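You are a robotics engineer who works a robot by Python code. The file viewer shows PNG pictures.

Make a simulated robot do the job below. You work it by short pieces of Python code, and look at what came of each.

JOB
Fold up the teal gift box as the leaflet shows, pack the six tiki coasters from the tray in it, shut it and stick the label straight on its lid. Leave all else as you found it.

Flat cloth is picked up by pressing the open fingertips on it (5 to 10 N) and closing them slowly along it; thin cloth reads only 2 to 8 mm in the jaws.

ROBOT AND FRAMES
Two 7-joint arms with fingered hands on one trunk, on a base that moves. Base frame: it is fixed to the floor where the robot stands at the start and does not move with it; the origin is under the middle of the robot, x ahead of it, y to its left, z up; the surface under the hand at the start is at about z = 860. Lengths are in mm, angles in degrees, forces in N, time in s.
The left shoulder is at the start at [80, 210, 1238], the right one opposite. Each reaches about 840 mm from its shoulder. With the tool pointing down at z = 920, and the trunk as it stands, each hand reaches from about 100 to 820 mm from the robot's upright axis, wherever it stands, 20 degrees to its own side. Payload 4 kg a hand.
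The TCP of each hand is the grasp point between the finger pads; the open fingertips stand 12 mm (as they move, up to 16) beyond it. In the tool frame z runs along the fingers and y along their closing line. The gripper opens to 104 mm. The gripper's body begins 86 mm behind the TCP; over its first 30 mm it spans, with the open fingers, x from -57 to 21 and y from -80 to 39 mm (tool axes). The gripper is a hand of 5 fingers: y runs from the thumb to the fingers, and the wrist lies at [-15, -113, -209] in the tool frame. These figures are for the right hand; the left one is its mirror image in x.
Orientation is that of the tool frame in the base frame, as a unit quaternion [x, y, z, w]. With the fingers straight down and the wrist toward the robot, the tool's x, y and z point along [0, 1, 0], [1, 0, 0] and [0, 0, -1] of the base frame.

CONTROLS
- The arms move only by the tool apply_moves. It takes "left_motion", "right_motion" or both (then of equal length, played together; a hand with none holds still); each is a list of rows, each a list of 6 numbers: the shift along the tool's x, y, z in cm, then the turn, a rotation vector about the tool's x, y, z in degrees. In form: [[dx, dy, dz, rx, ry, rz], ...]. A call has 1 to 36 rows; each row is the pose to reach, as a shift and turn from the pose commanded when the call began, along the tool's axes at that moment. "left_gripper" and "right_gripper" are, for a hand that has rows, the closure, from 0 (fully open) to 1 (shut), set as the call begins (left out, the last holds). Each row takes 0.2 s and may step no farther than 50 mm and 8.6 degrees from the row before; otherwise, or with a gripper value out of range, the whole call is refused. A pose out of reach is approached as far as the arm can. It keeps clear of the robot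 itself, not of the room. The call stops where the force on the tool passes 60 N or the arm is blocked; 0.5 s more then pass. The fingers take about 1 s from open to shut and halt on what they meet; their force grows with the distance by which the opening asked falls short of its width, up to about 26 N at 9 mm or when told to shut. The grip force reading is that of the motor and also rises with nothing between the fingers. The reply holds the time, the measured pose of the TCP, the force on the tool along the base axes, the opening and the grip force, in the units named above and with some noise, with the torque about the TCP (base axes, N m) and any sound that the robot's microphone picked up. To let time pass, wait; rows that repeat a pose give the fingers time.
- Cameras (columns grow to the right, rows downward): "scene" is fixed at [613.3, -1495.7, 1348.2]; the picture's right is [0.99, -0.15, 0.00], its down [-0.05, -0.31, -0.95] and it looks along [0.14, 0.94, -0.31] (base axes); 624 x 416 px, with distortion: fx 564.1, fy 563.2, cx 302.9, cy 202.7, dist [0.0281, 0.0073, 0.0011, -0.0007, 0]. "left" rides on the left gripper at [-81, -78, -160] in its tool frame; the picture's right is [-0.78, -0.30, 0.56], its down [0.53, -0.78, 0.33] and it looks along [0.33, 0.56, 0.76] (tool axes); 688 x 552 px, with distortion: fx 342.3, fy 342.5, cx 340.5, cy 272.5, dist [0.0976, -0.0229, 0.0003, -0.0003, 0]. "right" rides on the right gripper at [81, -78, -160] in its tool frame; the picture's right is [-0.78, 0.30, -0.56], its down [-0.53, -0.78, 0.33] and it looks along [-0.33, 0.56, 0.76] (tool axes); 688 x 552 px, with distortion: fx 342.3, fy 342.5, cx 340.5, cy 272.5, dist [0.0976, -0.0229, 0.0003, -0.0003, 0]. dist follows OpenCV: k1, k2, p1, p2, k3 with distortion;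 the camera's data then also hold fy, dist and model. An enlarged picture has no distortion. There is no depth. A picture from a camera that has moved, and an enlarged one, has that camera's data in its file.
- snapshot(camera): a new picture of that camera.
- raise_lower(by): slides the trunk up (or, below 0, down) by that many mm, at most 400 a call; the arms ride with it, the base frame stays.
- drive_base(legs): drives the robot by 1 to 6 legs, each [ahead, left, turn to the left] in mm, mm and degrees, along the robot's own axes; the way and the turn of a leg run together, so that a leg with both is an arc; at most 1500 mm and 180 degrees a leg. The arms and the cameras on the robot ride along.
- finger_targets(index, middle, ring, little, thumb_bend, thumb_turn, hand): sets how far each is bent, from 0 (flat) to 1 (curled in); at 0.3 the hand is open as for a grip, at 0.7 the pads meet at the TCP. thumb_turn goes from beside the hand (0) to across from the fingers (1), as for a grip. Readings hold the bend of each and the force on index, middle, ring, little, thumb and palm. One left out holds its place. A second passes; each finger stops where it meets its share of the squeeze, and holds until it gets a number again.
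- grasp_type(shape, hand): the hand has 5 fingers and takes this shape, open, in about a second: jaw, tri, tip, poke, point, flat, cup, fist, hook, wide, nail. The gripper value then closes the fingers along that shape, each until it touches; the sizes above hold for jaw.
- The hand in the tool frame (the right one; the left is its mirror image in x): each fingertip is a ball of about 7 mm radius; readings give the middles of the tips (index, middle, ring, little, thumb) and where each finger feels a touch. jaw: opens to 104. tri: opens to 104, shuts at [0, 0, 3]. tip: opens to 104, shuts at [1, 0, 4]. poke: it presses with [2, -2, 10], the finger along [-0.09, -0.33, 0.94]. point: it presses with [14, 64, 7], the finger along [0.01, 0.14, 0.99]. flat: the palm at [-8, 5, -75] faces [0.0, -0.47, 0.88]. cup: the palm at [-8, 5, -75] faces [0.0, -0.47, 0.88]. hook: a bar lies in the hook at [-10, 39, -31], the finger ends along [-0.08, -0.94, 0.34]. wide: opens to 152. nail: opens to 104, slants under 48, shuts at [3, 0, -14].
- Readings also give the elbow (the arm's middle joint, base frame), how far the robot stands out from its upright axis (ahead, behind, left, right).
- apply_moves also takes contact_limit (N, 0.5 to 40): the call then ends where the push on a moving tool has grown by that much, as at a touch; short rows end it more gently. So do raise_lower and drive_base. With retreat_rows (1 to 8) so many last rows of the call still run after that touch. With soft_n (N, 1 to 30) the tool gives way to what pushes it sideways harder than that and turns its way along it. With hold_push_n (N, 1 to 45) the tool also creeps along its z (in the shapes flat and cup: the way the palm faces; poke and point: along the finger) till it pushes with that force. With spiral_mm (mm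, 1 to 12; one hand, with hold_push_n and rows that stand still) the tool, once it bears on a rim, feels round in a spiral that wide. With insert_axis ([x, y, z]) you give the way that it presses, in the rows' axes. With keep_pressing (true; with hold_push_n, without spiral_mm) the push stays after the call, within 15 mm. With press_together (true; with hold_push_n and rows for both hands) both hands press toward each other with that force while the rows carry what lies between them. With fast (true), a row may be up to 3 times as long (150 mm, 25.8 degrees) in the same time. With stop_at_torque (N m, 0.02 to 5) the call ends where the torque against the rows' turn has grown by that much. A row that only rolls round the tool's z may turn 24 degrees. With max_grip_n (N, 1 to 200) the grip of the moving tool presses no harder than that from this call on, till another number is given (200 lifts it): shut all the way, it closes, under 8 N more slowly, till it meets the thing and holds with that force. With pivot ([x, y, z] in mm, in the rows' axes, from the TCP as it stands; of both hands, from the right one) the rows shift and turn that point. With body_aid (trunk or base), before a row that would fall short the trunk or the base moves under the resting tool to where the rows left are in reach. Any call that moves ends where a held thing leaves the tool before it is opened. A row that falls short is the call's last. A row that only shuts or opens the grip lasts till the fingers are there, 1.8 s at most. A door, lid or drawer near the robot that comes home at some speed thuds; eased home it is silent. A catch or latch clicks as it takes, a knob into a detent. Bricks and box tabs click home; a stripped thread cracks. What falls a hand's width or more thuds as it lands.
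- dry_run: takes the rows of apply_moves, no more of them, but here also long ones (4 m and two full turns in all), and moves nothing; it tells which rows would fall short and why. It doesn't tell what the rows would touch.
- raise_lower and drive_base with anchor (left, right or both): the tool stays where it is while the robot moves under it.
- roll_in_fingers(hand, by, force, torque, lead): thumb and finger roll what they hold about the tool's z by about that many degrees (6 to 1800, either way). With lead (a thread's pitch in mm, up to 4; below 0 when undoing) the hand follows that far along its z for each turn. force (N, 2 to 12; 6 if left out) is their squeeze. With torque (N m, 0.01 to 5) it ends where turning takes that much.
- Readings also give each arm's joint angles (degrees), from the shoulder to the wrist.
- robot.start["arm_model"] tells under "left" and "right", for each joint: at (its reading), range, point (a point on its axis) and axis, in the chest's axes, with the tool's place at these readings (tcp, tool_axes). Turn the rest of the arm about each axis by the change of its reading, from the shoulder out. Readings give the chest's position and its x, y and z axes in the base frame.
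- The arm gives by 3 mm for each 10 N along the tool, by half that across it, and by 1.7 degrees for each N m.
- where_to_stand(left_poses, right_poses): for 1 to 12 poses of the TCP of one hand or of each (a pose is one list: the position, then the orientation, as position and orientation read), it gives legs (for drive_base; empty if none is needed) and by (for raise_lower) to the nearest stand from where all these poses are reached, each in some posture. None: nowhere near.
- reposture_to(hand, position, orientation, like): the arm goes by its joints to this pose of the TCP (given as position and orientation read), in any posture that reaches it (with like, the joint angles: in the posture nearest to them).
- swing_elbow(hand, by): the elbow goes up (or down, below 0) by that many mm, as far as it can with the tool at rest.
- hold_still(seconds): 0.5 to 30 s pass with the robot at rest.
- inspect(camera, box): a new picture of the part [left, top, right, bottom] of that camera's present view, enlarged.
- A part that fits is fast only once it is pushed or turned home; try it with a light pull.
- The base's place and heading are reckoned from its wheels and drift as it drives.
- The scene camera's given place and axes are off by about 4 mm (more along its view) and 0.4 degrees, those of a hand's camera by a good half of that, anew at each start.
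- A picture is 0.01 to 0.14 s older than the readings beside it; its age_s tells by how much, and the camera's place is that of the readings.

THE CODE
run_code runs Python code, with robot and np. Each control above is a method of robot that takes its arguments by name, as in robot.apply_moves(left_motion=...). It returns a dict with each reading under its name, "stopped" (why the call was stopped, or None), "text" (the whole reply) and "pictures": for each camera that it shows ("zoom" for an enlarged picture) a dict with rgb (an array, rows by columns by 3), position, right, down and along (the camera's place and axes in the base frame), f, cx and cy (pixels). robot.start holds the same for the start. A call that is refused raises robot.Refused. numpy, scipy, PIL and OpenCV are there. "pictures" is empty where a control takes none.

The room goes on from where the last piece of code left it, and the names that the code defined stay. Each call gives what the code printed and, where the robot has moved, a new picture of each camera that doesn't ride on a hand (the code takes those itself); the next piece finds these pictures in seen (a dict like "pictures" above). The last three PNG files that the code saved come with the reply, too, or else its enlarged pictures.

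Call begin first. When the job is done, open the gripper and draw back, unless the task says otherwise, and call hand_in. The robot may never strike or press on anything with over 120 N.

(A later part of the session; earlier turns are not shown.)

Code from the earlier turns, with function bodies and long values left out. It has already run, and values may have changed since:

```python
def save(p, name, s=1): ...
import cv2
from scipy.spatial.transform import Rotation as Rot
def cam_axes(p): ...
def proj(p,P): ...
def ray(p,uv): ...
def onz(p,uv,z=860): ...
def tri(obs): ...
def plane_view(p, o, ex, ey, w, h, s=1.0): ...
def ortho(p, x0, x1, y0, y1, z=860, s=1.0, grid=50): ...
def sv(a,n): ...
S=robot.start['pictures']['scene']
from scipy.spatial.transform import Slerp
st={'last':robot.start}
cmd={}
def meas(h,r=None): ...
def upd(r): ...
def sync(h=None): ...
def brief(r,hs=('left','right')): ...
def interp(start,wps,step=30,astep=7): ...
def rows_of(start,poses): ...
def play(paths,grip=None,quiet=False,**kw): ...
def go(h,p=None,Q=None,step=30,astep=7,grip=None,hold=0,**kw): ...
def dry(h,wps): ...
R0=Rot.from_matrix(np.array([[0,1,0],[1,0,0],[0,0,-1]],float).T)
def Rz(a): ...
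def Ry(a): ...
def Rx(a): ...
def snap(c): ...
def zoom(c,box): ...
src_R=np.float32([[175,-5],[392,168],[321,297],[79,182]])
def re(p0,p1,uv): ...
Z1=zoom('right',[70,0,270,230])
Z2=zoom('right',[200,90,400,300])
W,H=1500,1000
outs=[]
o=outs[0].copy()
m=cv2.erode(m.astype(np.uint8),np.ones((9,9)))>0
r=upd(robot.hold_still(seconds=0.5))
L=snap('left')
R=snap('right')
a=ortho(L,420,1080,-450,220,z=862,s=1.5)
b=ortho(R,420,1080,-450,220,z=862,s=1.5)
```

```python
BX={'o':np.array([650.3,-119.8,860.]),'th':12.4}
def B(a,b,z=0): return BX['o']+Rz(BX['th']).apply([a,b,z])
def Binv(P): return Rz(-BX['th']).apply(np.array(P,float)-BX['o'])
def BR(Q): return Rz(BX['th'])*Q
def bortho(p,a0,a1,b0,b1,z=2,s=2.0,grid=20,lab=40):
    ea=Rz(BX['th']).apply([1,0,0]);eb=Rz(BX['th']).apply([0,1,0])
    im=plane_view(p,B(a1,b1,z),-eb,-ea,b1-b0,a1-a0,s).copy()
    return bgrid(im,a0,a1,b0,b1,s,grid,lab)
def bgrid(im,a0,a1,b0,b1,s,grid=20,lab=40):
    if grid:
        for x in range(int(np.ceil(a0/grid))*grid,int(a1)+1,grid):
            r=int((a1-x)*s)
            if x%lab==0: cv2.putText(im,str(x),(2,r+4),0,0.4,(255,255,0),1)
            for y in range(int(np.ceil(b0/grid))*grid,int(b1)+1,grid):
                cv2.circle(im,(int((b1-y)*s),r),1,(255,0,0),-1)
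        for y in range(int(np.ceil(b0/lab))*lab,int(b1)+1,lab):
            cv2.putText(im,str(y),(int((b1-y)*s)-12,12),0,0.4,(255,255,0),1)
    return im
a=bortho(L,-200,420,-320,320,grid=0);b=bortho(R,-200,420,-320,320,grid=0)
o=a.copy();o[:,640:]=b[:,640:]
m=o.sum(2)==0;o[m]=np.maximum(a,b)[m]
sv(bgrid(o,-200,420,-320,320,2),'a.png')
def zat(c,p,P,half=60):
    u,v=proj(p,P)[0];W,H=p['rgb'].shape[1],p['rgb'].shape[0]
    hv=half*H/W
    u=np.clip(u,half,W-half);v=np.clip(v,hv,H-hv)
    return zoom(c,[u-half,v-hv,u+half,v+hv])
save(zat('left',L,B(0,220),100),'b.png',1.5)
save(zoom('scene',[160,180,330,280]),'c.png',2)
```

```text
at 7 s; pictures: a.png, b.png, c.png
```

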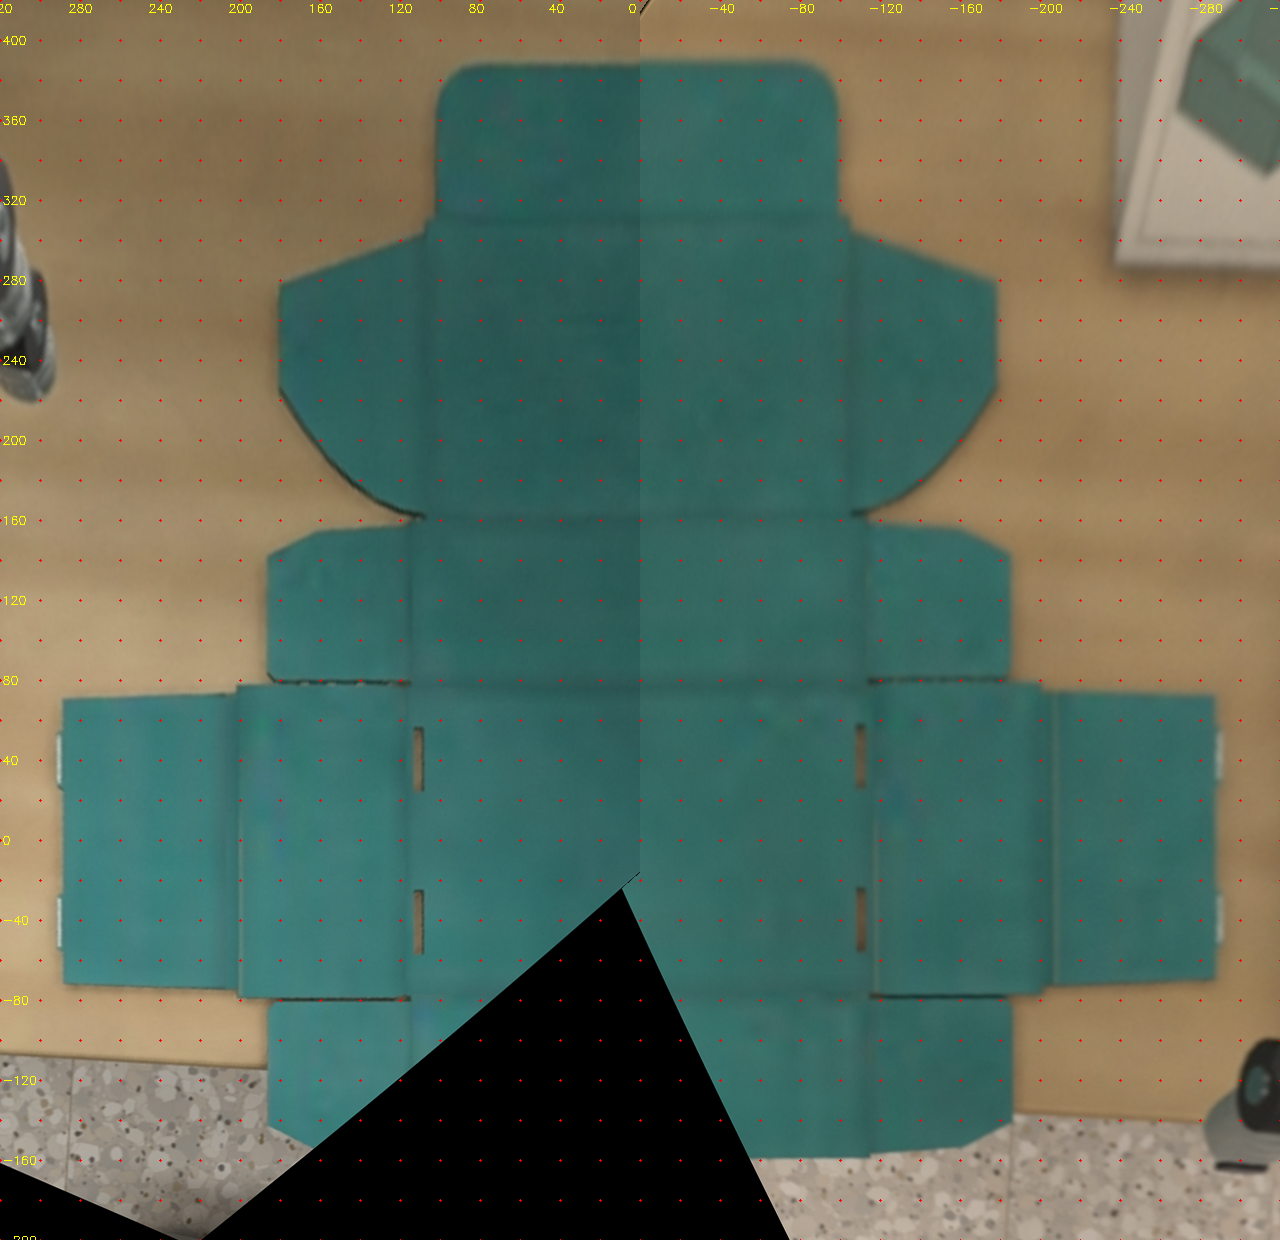

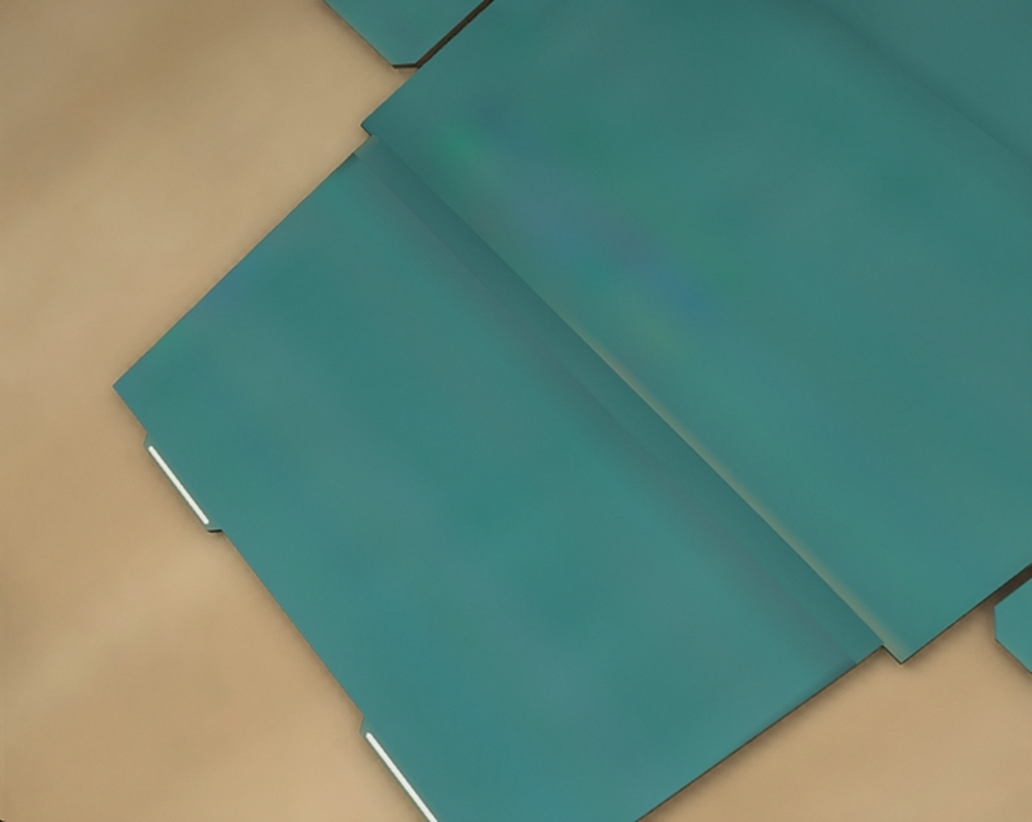

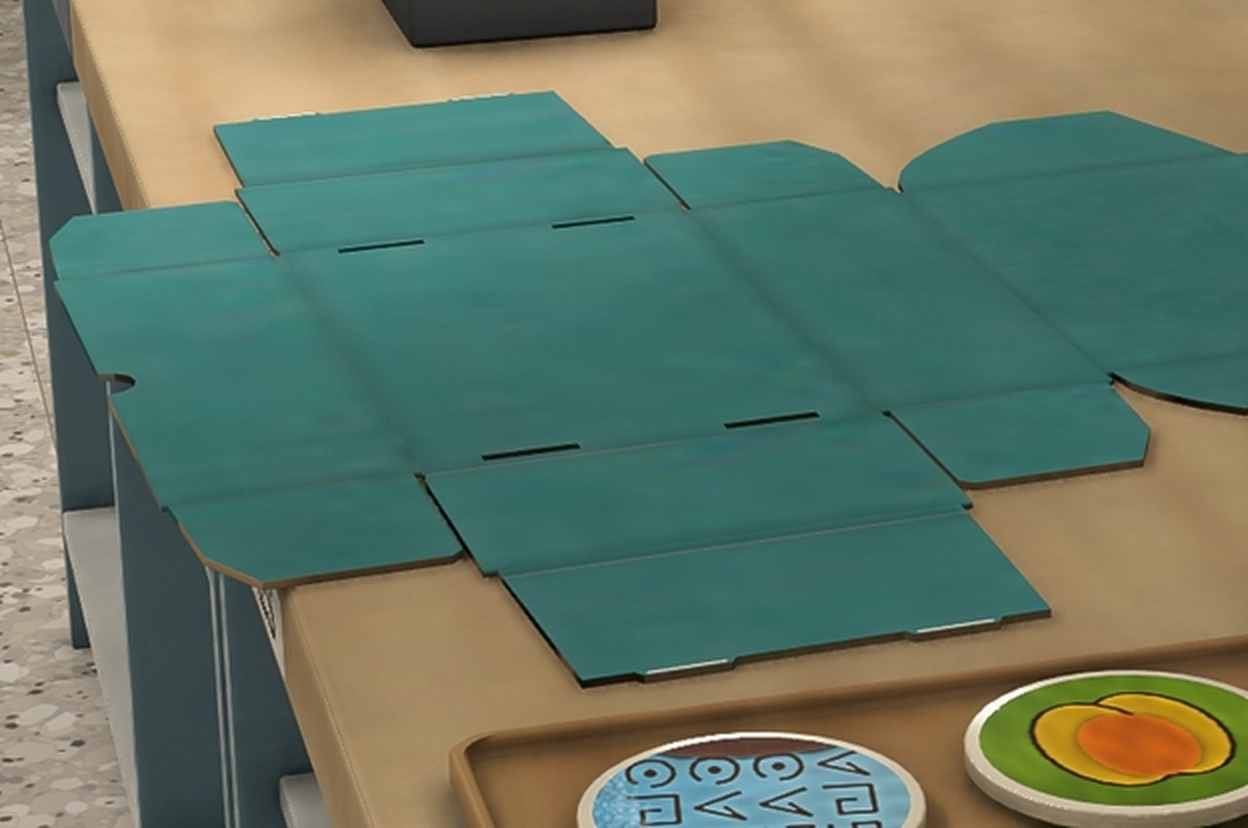

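```python
import time
ims=[]
def handpic():
    p,Q=meas('right'); c=p+Q.apply([0,0,-60]); return zat('scene',S,c,55)
for sh in ['point','poke','flat','hook','nail']:
    r=upd(robot.grasp_type(shape=sh,hand='right'))
    print(sh,r['right_bend'],r['right_fingertips'],r['right_gripper_width'])
    ims.append(handpic()['rgb'])
r=go('right',grip=0.8,hold=4);print(r['right_bend'],r['right_fingertips'],r['right_gripper_width'])
ims.append(handpic()['rgb'])
sv(np.vstack([np.hstack(ims[0:2]),np.hstack(ims[2:4]),np.hstack(ims[4:6])]),'a.png')
save(zoom('right',[250,200,450,400]),'b.png')
```

```text
point [0.28, 0.97, 0.98, 0.96, 0.97, 0.59] [[14.3, 63.9, -1.7], [-8.9, -8.7, -52.3], [-24.8, -10.3, -59.3], [-36.8, -11.0, -61.0], [18.1, 32.6, -27.0]] 0.2
poke [0.68, 0.91, 0.92, 0.92, 1.0, 0.92] [[1.7, 3.8, 3.3], [-10.3, -2.9, -44.5], [-25.2, -7.6, -50.3], [-38.1, -8.0, -54.9], [11.7, -0.1, -36.1]] 0.2
flat [0.02, 0.05, 0.03, 0.14, 0.33, 0.08] [[9.9, 92.8, -20.6], [-11.3, 99.9, -12.9], [-33.9, 95.3, -19.6], [-56.0, 66.9, -27.2], [42.9, 55.1, -46.5]] 0.2
hook [0.58, 0.5, 0.52, 0.62, 0.78, 0.15] [[7.4, 33.8, -15.8], [-9.7, 38.6, -9.0], [-28.5, 36.9, -13.3], [-47.1, 24.8, -27.3], [48.1, 48.7, -42.6]] 39.8
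nail [0.3, 0.91, 0.92, 0.93, 0.32, 0.91] [[0.5, 59.1, 3.4], [-9.1, -3.0, -44.9], [-24.3, -5.5, -51.0], [-37.8, -8.2, -56.9], [5.7, -56.4, 3.3]] 98.9
R p [ 600.2 -330.  1099.5] cmd-p [-0.2  0.   0.5] dR 0.4 F [ 0.1  0.6 -0.3] w 21.3 ff [0.1 0.  0.1 0.1 0.1 0. ]
  >> right joints allow a turn about the tool's z of: [120.0, -90.0]
[0.72, 0.93, 0.95, 0.96, 0.5, 1.0] [[2.8, 17.9, -14.3], [-9.2, -4.7, -46.9], [-25.2, -7.0, -54.6], [-35.9, -8.4, -61.7], [2.9, -18.4, -15.2]] 21.3
at 16 s; pictures: scene, a.png, b.png
```

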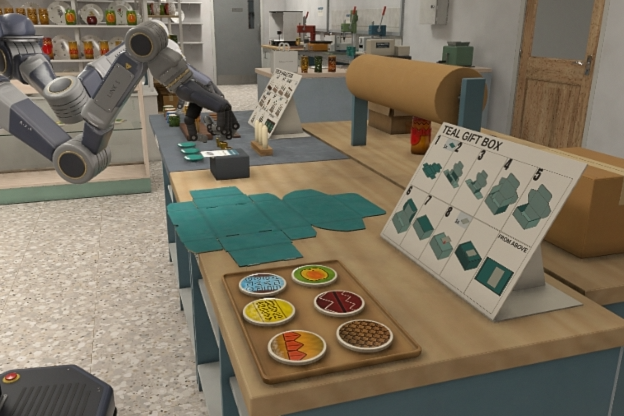

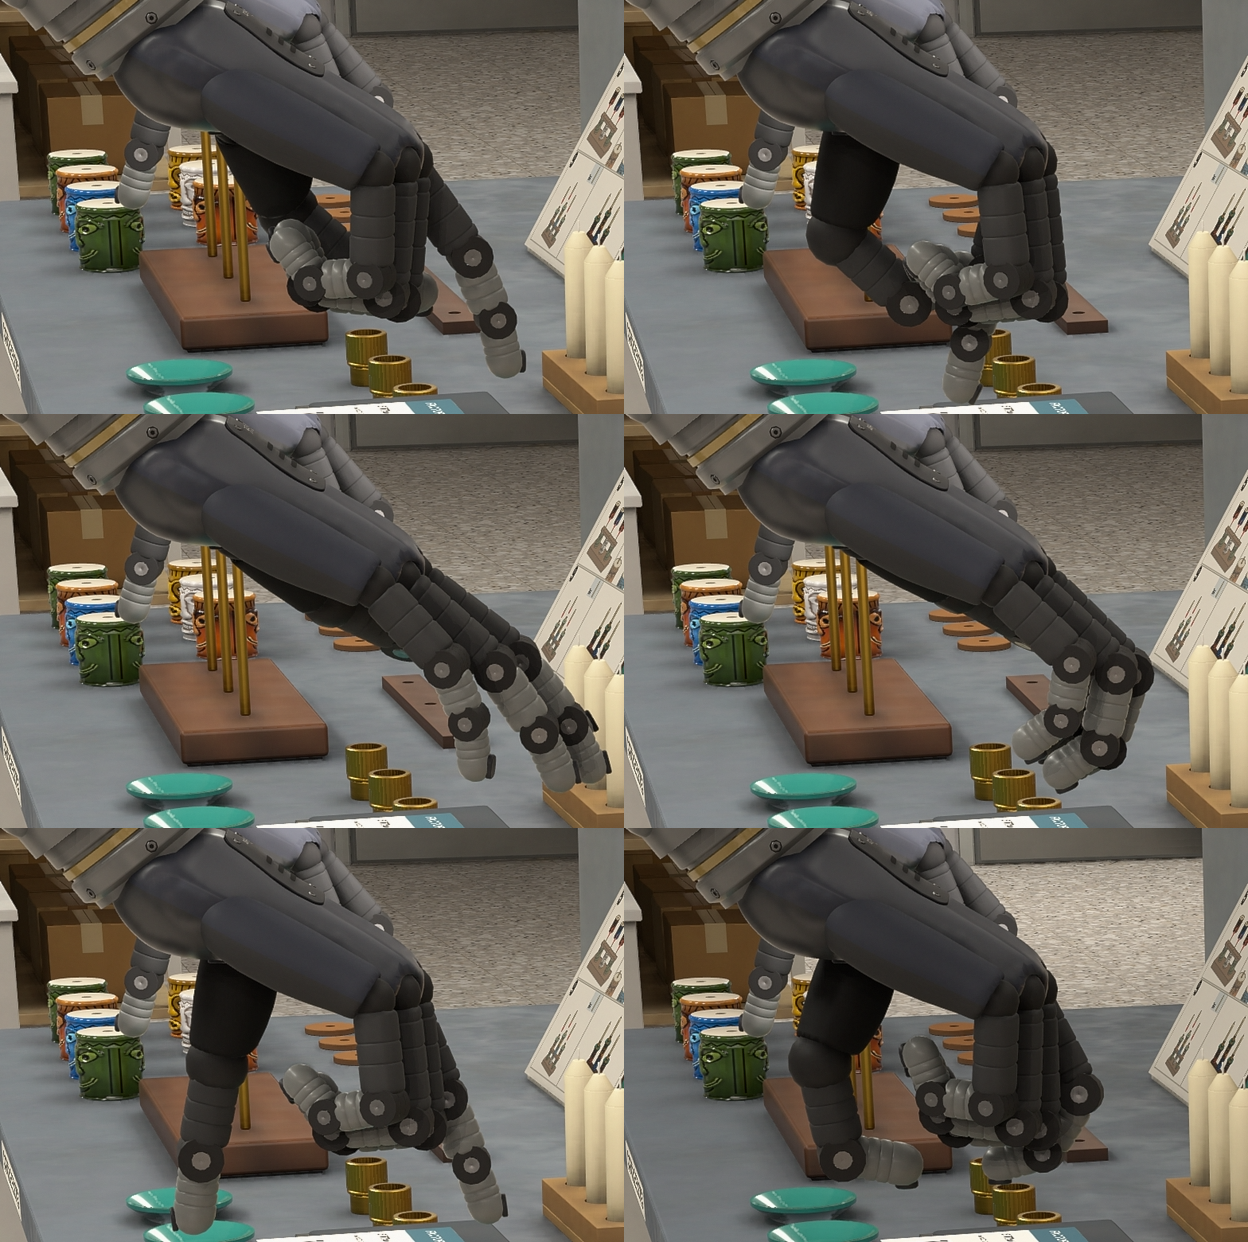

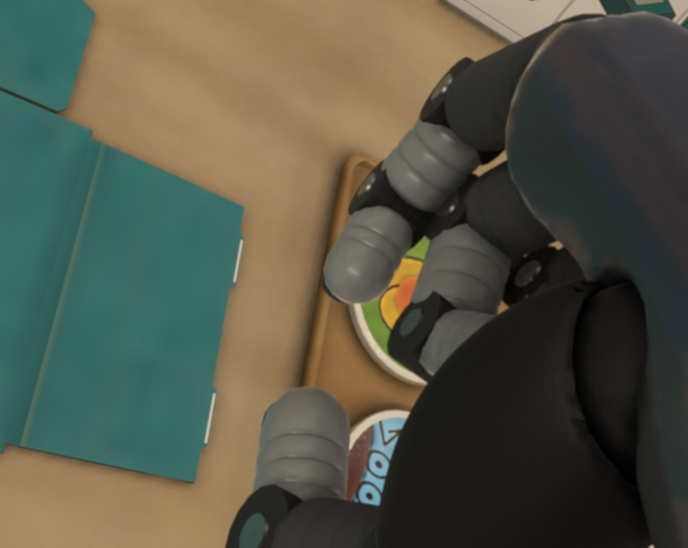

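```python
r=upd(robot.grasp_type(shape='point',hand='right'))
r=upd(robot.grasp_type(shape='poke',hand='left'))
r=upd(robot.drive_base(legs=[[0,0,12.6],[30,-257,0]]));sync()
print(r['text'])
r=play({'left':interp(cmd['left'],[(B(-60,200,220),BR(R0))]),'right':interp(cmd['right'],[(B(-60,-200,220),BR(R0))])})
def mosaic(a0=-200,a1=420,b0=-320,b1=320,z=2,s=2,split=0):
    a=bortho(L,a0,a1,b0,b1,z=z,s=s,grid=0);b=bortho(R,a0,a1,b0,b1,z=z,s=s,grid=0)
    k=int((b1-split)*s);o=a.copy();o[:,k:]=b[:,k:]
    m=o.sum(2)==0;o[m]=np.maximum(a,b)[m]
    return bgrid(o,a0,a1,b0,b1,s)
L=snap('left');R=snap('right');sv(mosaic(),'a.png')
```

```text
time_s: 22.4
left_position: [602.2, 9.5, 1099.3]
left_orientation: [0.623, 0.782, 0.0, -0.001]
left_ft_force: [0.7, 0.0, 0.6]
left_ft_torque: [-0.03, 0.0, 0.0]
left_gripper_width: 0.0
left_grasp_force: 0.0
left_shape: poke
left_bend: [0.71, 0.93, 0.95, 0.96, 1.0, 1.0]
left_finger forces: [0.0, 0.0, 0.0, 0.0, 0.0, 0.1]
left_fingertips: [[-2.1, 0.9, 2.6], [7.9, -3.0, -47.0], [24.5, -7.8, -54.7], [37.2, -8.1, -62.1], [-6.4, -3.5, -40.9]]
left_joint angles: [-50.9, 76.5, 61.3, 95.3, -55.9, -88.4, -32.3]
left_elbow: [332.6, -215.0, 1158.7]
right_position: [742.8, -432.8, 1099.7]
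right_orientation: [0.622, 0.783, 0.001, -0.001]
right_ft_force: [-0.3, -0.6, -0.6]
right_ft_torque: [0.02, -0.01, 0.0]
right_gripper_width: 0.0
right_grasp_force: 0.0
right_shape: point
right_bend: [0.28, 1.0, 1.0, 1.0, 0.99, 0.87]
right_finger forces: [0.0, 0.0, 0.0, 0.0, 0.0, 0.0]
right_fingertips: [[14.3, 62.7, 0.2], [-9.8, -7.3, -57.1], [-24.5, -10.3, -62.9], [-36.1, -10.1, -67.1], [18.5, 30.9, -27.9]]
right_joint angles: [13.5, 59.3, 7.6, 81.2, 5.4, -105.0, -16.5]
right_elbow: [459.5, -431.6, 1070.9]
trunk travel left (down, up): [-614.0, 226.0]
robot x, y, heading: [85.7, -246.2, 12.7]
stands out: [671.0, 270.0, 299.0, 393.0]
chest position: [90.2, -246.1, 1239.7]
chest axes: [[0.9747, 0.2235, -0.0031], [-0.2235, 0.9747, 0.0012], [0.0033, -0.0004, 1.0]]
L p [ 547.7   62.2 1077.7] cmd-p [1.1 0.5 2.3] dR 0.3 F [-0.5 -0.1 -0.7] w 0.0 ff [0.  0.  0.  0.1 0.  0.1]
R p [ 630.9 -326.7 1081.4] cmd-p [ 3.7 -1.3 -1.4] dR 0.2 F [-0.7 -0.5 -0.7] w 0.0 ff [0.  0.1 0.1 0.1 0.1 0. ]
  >> left joints allow a turn about the tool's z of: [160.0, -180.0] | right joints allow a turn about the tool's z of: [60.0, -20.0]
at 24 s; pictures: scene, a.png
```

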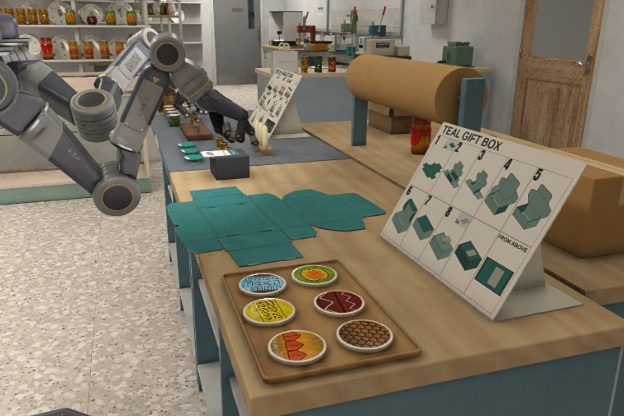

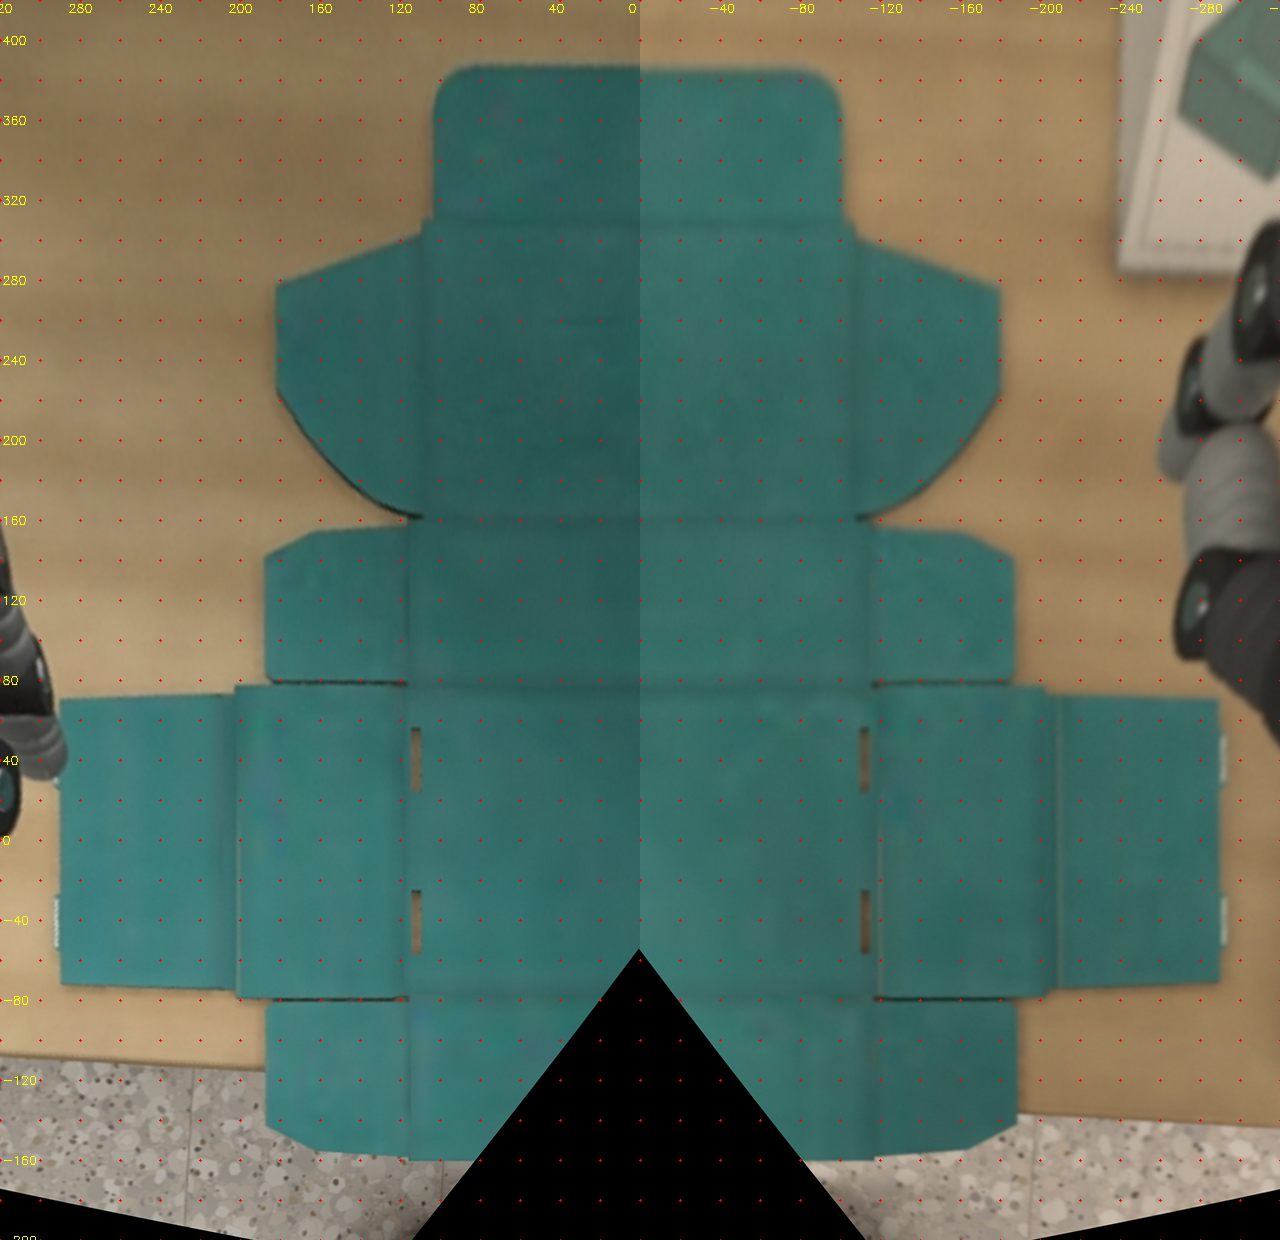

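```python
def ori(yaw=0,pitch=0,roll=0,lean=0): return BR(Rz(yaw)*Ry(-pitch)*Rx(lean)*R0*Rz(roll))
def tipT(h,i=0): return np.array(st['last'][h+'_fingertips'][i],float)
def tipW(h,i=0):
    p,Q=meas(h); return p+Q.apply(tipT(h,i))
def tipB(h,i=0): return Binv(tipW(h,i))
def pose_for(h,abz,Q,t=None):
    t=tipT(h) if t is None else np.array(t,float); return (B(*abz)-Q.apply(t),Q)
def fix(h,target,tol=0.8):
    for _ in range(2):
        sync(h)
        if np.linalg.norm(cmd[h][0]-target[0])<tol and np.degrees((cmd[h][1]*target[1].inv()).magnitude())<0.6: break
        play({h:interp(cmd[h],[target])},quiet=True)
    sync(h)
def mv(h,wps,step=30,astep=7,dofix=True,grip=None,**kw):
    r=play({h:interp(cmd[h],wps,step,astep)},quiet=True,grip={h:grip} if grip is not None else None,**kw)
    ok=not r.get('stopped') and 'short' not in r['text']
    if dofix and ok: fix(h,wps[-1])
    r=st['last'];print(h,'tip',tipB(h),'F',Rz(-BX['th']).apply(r[h+'_ft_force']),'J',np.array(r[h+'_joint angles']),'elbow',Binv(r[h+'_elbow']))
    return ok
QL=ori(-50,15)
print(dry('left',[pose_for('left',(0,70,40),QL),pose_for('left',(0,70,8),QL)]))
QR=ori(10,65)
print(dry('right',[pose_for('right',(-200,-50,100),QR),pose_for('right',(-190,-50,-20),QR),pose_for('right',(-140,-50,-20),QR),pose_for('right',(-40,-50,60),ori(10,30))]))
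```

```text
every row is in reach
left fingertips at the last pose, as now bent (base frame): [[635.0, -52.0, 867.0], [628.0, -34.0, 914.0], [633.0, -17.0, 921.0], [638.0, -6.0, 927.0], [620.0, -46.0, 908.0]]
every row is in reach
right fingertips at the last pose, as now bent (base frame): [[623.0, -178.0, 920.0], [549.0, -234.0, 934.0], [550.0, -250.0, 938.0], [552.0, -261.0, 941.0], [583.0, -190.0, 927.0]]
at 24 s; pictures: scene
```

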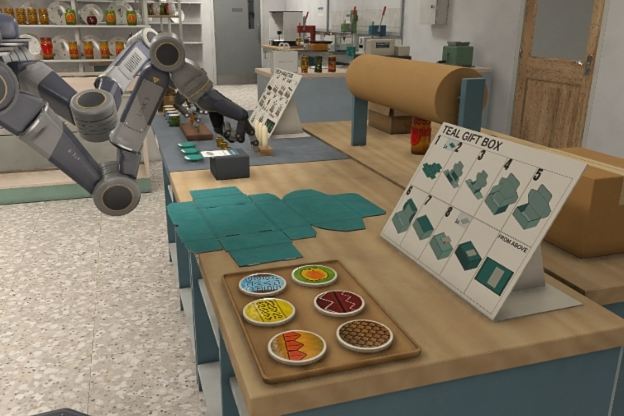

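```python
sync()
mv('right',[pose_for('right',(-200,-60,120),QR),pose_for('right',(-195,-50,-20),QR)])
mv('left',[pose_for('left',(0,70,120),QL),pose_for('left',(0,70,25),QL)])
def touch(h,d,limit=3,step=3):
    # d: vector in box frame
    p,Q=cmd[h]
    r=play({h:interp(cmd[h],[(p+Rz(BX['th']).apply(d),Q)],step)},contact_limit=limit,quiet=True)
    print(h,'touch tip',tipB(h));return r
r=touch('left',[0,0,-25],3)
def press(h,n=15,rows=5):
    ax=cmd[h][1].inv().apply([0,0,-1])
    r=upd(robot.apply_moves(**{h+'_motion':[[0]*6]*rows},hold_push_n=n,keep_pressing=True,insert_axis=list(map(float,ax))));sync(h);brief(r,[h]);print('tip',tipB(h));return r
try:
    r=press('left',15)
except robot.Refused as e: print(e)
save(snap('right'),'R.png');save(zoom('scene',[110,130,350,290]),'a.png',1.5)
```

```text
right tip [-193.5  -49.2  -20. ] F [ 0.2  0.3 -0.1] J [ -54.9  -21.5   -2.6   66.7 -130.4  -71.9  145.8] elbow [-567.  -318.6  107.6]
left tip [ 0.4 69.3 24.5] F [-1.   0.3 -0.1] J [-43.9  55.9  86.4  77.6  -3.5 -82.9 -89.5] elbow [-334.4   26.1  208.8]
L p [636.1 -49.2 873. ] cmd-p [0. 0. 0.] dR 0.0 F [ 0.2 -0.7 -0.1] w 0.0 ff [0.1 0.1 0.  0.  0.1 0. ]
STOPPED: stopped in row 8 (left hand): the force on the tool changed by as much as was asked; the commanded pose now lies on the row's line, as far along as the tool got
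  >> left joints allow a turn about the tool's z of: [110.0, -80.0] | stopped in row 8 (left hand): the force on the tool changed by as much as was asked; the commanded pose now lies on the row's line, as far along as the tool got
left touch tip [ 0.7 69.5 10.7]
L p [636.2 -50.3 871.8] cmd-p [0. 0. 0.] dR 0.0 F [-1.7 -1.  16. ] w 0.0 ff [15.3  0.   0.   0.   0.1  0. ]
  >> left joints allow a turn about the tool's z of: [110.0, -80.0]
tip [-1.4 69.8  8.8]
at 38 s; pictures: scene, R.png, a.png
```

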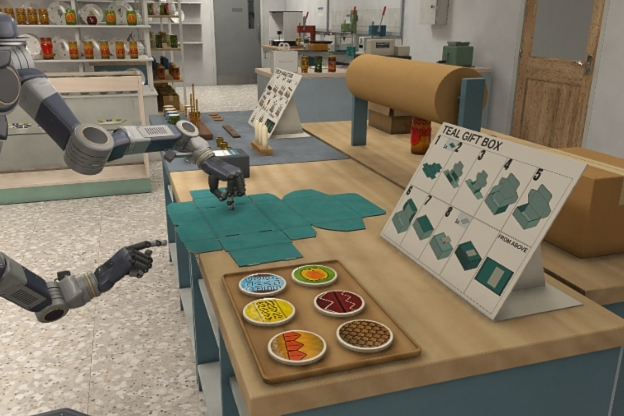

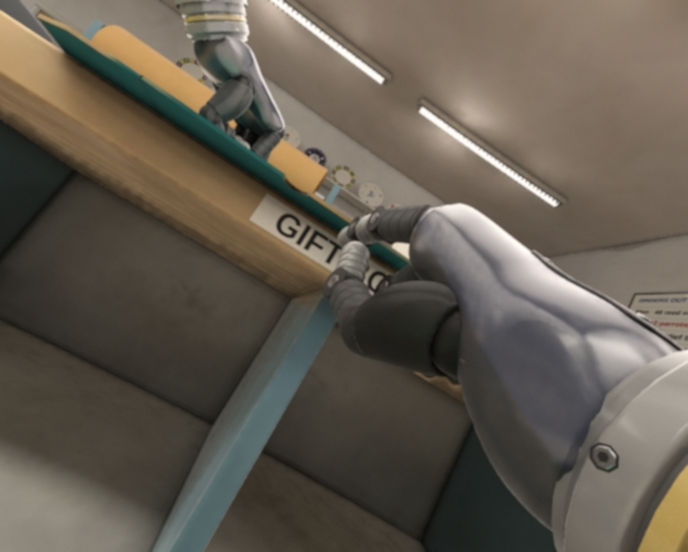

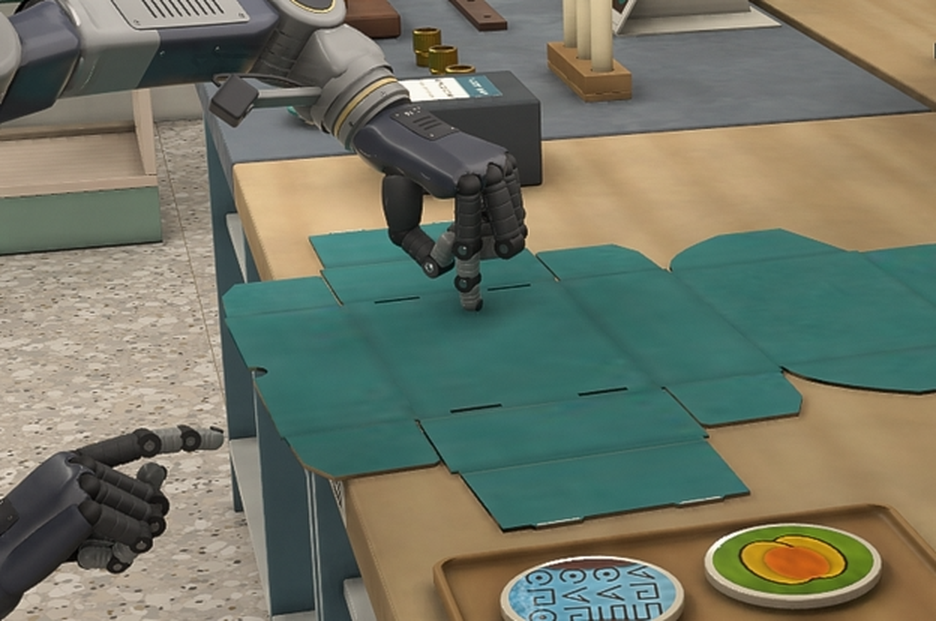

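```python
def fw(th,rho=62,b=-50,n=9):
    t=np.radians(th); return (-78-rho*np.cos(t)-n*np.sin(t),b,2+rho*np.sin(t)-n*np.cos(t))
def fwpose(th,**k): return pose_for('right',fw(th,**k),ori(10,np.interp(th,[0,30,125],[65,65,35])),tR)
tR=tipT('right')
mv('right',[pose_for('right',(-143,-50,-20),QR)],step=15)
for seg in ([0,5,10],[15,20,25,30],[36,42,48,54,60],[66,72,78,84,90],[95,100]):
    r=play({'right':interp(cmd['right'],[fwpose(t) for t in seg],step=8)},quiet=True)
    print(seg[-1],tipB('right'),r['right_finger forces'],r['right_ft_force'],'L',r['left_finger forces'],r['left_ft_force'])
    if r['stopped']: break
save(snap('right'),'R.png');save(zoom('scene',[110,130,350,290]),'a.png',1.5)
```

```text
right tip [-142.8  -48.9  -19.5] F [ 0.6 -0.1  0.3] J [ -56.9  -16.6    7.9   63.9 -135.2  -64.5  150.1] elbow [-555.8 -299.3   94.8]
10 [-139.7  -52.7    0.2] [2.6, 0.0, 0.0, 0.0, 0.0, 0.0] [0.3, -0.9, -2.7] L [15.0, 0.0, 0.0, 0.0, 0.1, 0.0] [2.2, -2.1, 15.3]
30 [-138.1  -51.4   18.3] [5.3, 0.1, 0.0, 0.0, 0.1, 0.1] [-2.1, 1.9, -5.6] L [14.7, 0.1, 0.0, 0.1, 0.1, 0.1] [3.3, -2.6, 14.4]
60 [-115.9  -52.4   54.4] [4.2, 0.1, 0.0, 0.0, 0.0, 0.0] [-1.4, -2.7, -3.8] L [15.1, 0.0, 0.0, 0.1, 0.1, 0.1] [-0.9, -0.1, 15.7]
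90 [-88.4 -48.8  69.7] [5.0, 0.0, 0.0, 0.0, 0.0, 0.0] [-3.2, -1.0, 0.8] L [15.0, 0.0, 0.1, 0.1, 0.0, 0.1] [1.0, -0.1, 15.0]
100 [-76.3 -47.4  72.4] [5.5, 0.0, 0.0, 0.1, 0.1, 0.0] [-4.9, 0.7, 3.2] L [14.5, 0.0, 0.0, 0.0, 0.0, 0.0] [2.5, -1.1, 14.5]
at 48 s; pictures: scene, R.png, a.png
```

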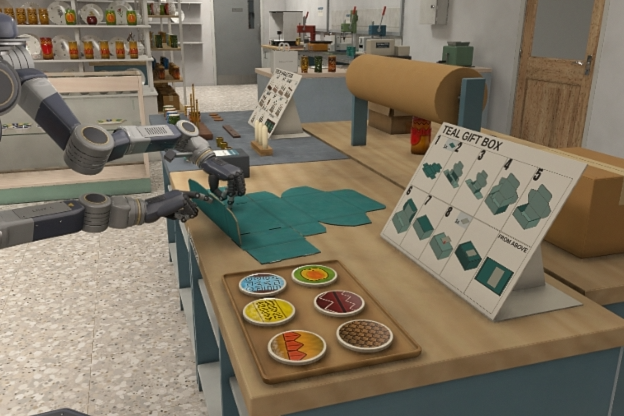

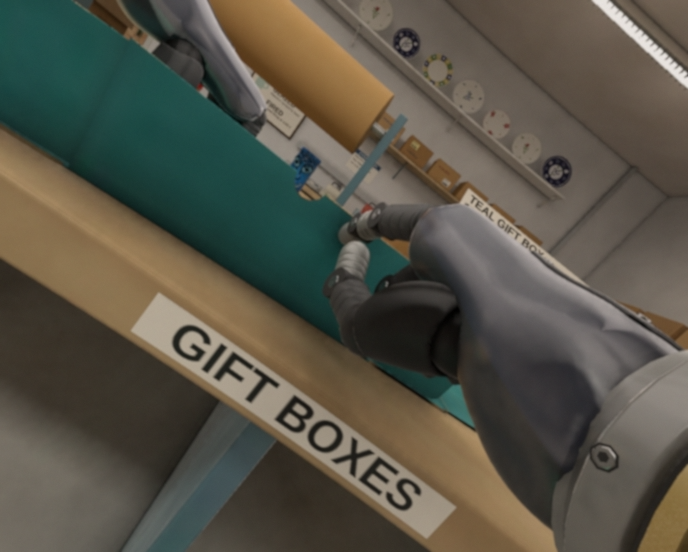

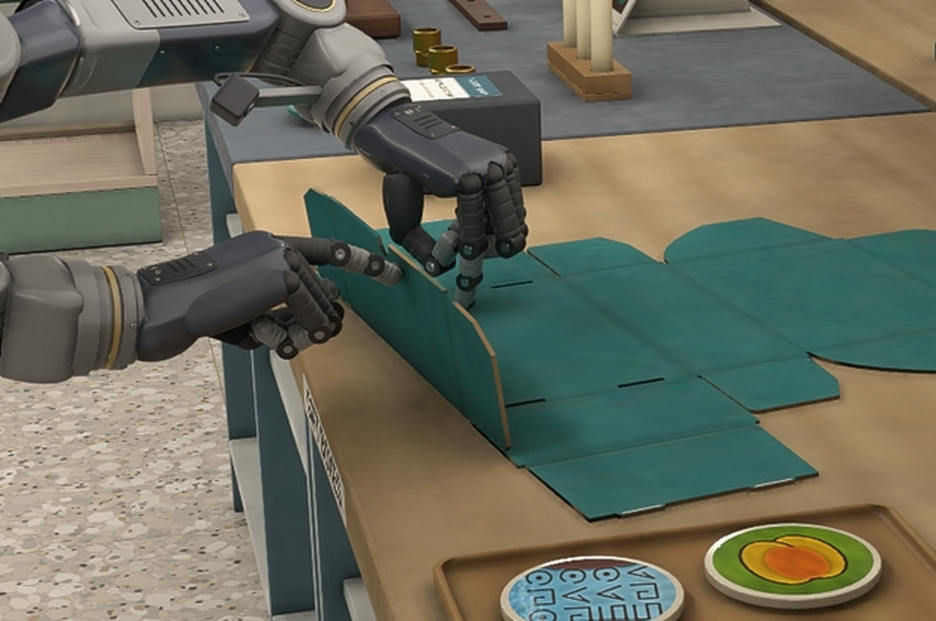

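```python
Z0=zoom('scene',[160,150,400,290])
mv('right',[pose_for('right',(-150,-50,72),cmd['right'][1])],step=10,dofix=False)
Z1=zoom('scene',[160,150,400,290])
def T_(R=None,t=(0,0,0)):
    M=np.eye(4);M[:3,3]=t
    if R is not None:M[:3,:3]=R.as_matrix()
    return M
def hinge(pt,axis,ang):
    return T_(t=pt)@T_(Rot.from_rotvec(np.radians(ang)*np.array(axis,float)))@T_(t=-np.array(pt,float))
HZ=1.5
ANG0=dict(fw=0,bw=0,lid=0,tuck=0,efl=0,efr=0,ebl=0,ebr=0,sl=0,sr=0,pl=0,pr=0,il=0,ir=0,dl=0,dr=0)
def panels(A):
    A={**ANG0,**A};P={}
    I=np.eye(4)
    P['base']=(I,[(-78,-117.5),(-78,117.5),(78,117.5),(78,-117.5)])
    F=hinge((-78,0,HZ),(0,1,0),A['fw']);P['fw']=(F,[(-78,-115),(-159.5,-115),(-159.5,115),(-78,115)])
    K=hinge((78,0,HZ),(0,-1,0),A['bw']);P['bw']=(K,[(78,-115),(160.5,-115),(160.5,115),(78,115)])
    D=K@hinge((160.5,0,HZ),(0,-1,0),A['lid']);P['lid']=(D,[(160.5,-106.5),(311,-106.5),(311,106.5),(160.5,106.5)])
    U=D@hinge((311,0,HZ),(0,-1,0),A['tuck']);P['tuck']=(U,[(311,-101),(365,-101),(381,-95),(388,-79),(388,79),(381,95),(365,101),(311,101)])
    for s,k in((1,'l'),(-1,'r')):
        P['ef'+k]=(F@hinge((0,115*s,HZ),(s,0,0),A['ef'+k]),[(-80.5,115*s),(-80.5,182*s),(-84,186.5*s),(-142,186.5*s),(-154.5,162*s),(-158,115*s)])
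        P['eb'+k]=(K@hinge((0,115*s,HZ),(s,0,0),A['eb'+k]),[(80.5,115*s),(80.5,182*s),(84,186.5*s),(142,186.5*s),(154.5,162*s),(158,115*s)])
        O=hinge((0,118*s,HZ),(s,0,0),A['s'+k]);P['s'+k]=(O,[(-78,118*s),(-78,201.5*s),(78,201.5*s),(78,118*s)])
        N=O@hinge((0,201.5*s,HZ),(s,0,0),A['p'+k]);P['p'+k]=(N,[(-74,201.5*s),(-74,208.5*s),(74,208.5*s),(74,201.5*s)])
        M=N@hinge((0,208.5*s,HZ),(s,0,0),A['i'+k]);P['i'+k]=(M,[(-74,208.5*s),(-71.5,288.5*s),(71.5,288.5*s),(74,208.5*s)])
        P['d'+k]=(D@hinge((0,106.5*s,HZ),(s,0,0),A['d'+k]),[(162,106.5*s),(170,132*s),(190,156*s),(227,180*s),(279,180*s),(303,106.5*s)])
    return P
def PP(A,name,a,b,z=3,pose=None):
    M=panels(A)[name][0];v=(M@np.array([a,b,z,1.]))[:3]
    if pose is None: return B(*v)
    return B(*(Rz(pose[2]).apply(v)+np.array([pose[0],pose[1],0])))
def draw(p,A,pose=None,s=1.5,names=None,col=(255,255,0),z=3):
    im=cv2.resize(p['rgb'],None,fx=s,fy=s,interpolation=cv2.INTER_CUBIC)
    for n,(M,poly) in panels(A).items():
        if names and n not in names: continue
        V=np.array([(M@np.array([a,b,z,1.]))[:3] for a,b in poly])
        if pose is not None: V=Rz(pose[2]).apply(V)+np.array([pose[0],pose[1],0])
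        V=np.vstack([V[i]+(V[(i+1)%len(V)]-V[i])*t for i in range(len(V)) for t in np.linspace(0,1,6,endpoint=False)])
        W=np.array([B(*v) for v in V])
        c=(W-p['position'])@cam_axes(p).T;ok=(c[:,2]>5)&(c[:,0]**2+c[:,1]**2<2.2*c[:,2]**2)
        q=((proj(p,W)+0.5)*s-0.5)
        for i in range(len(q)):
            j=(i+1)%len(q)
            if ok[i] and ok[j]: cv2.line(im,tuple((q[i]*8).astype(int).tolist()),tuple((q[j]*8).astype(int).tolist()),col,1,cv2.LINE_AA,3)
    return im
sv(draw(Z0,dict(fw=90),s=2),'a.png');sv(draw(Z1,dict(fw=60),s=2),'b.png')
L=snap('left');sv(draw(L,dict(fw=60)),'c.png')
```

```text
right tip [-152.4  -49.1   69.7] F [ 0.6 -0.6  0.3] J [-30.6 -33.7  -6.5 112.8 -92.4 -26.6  93.4] elbow [-653.5 -305.9  140.2]
at 50 s; pictures: scene, a.png, b.png, c.png
```

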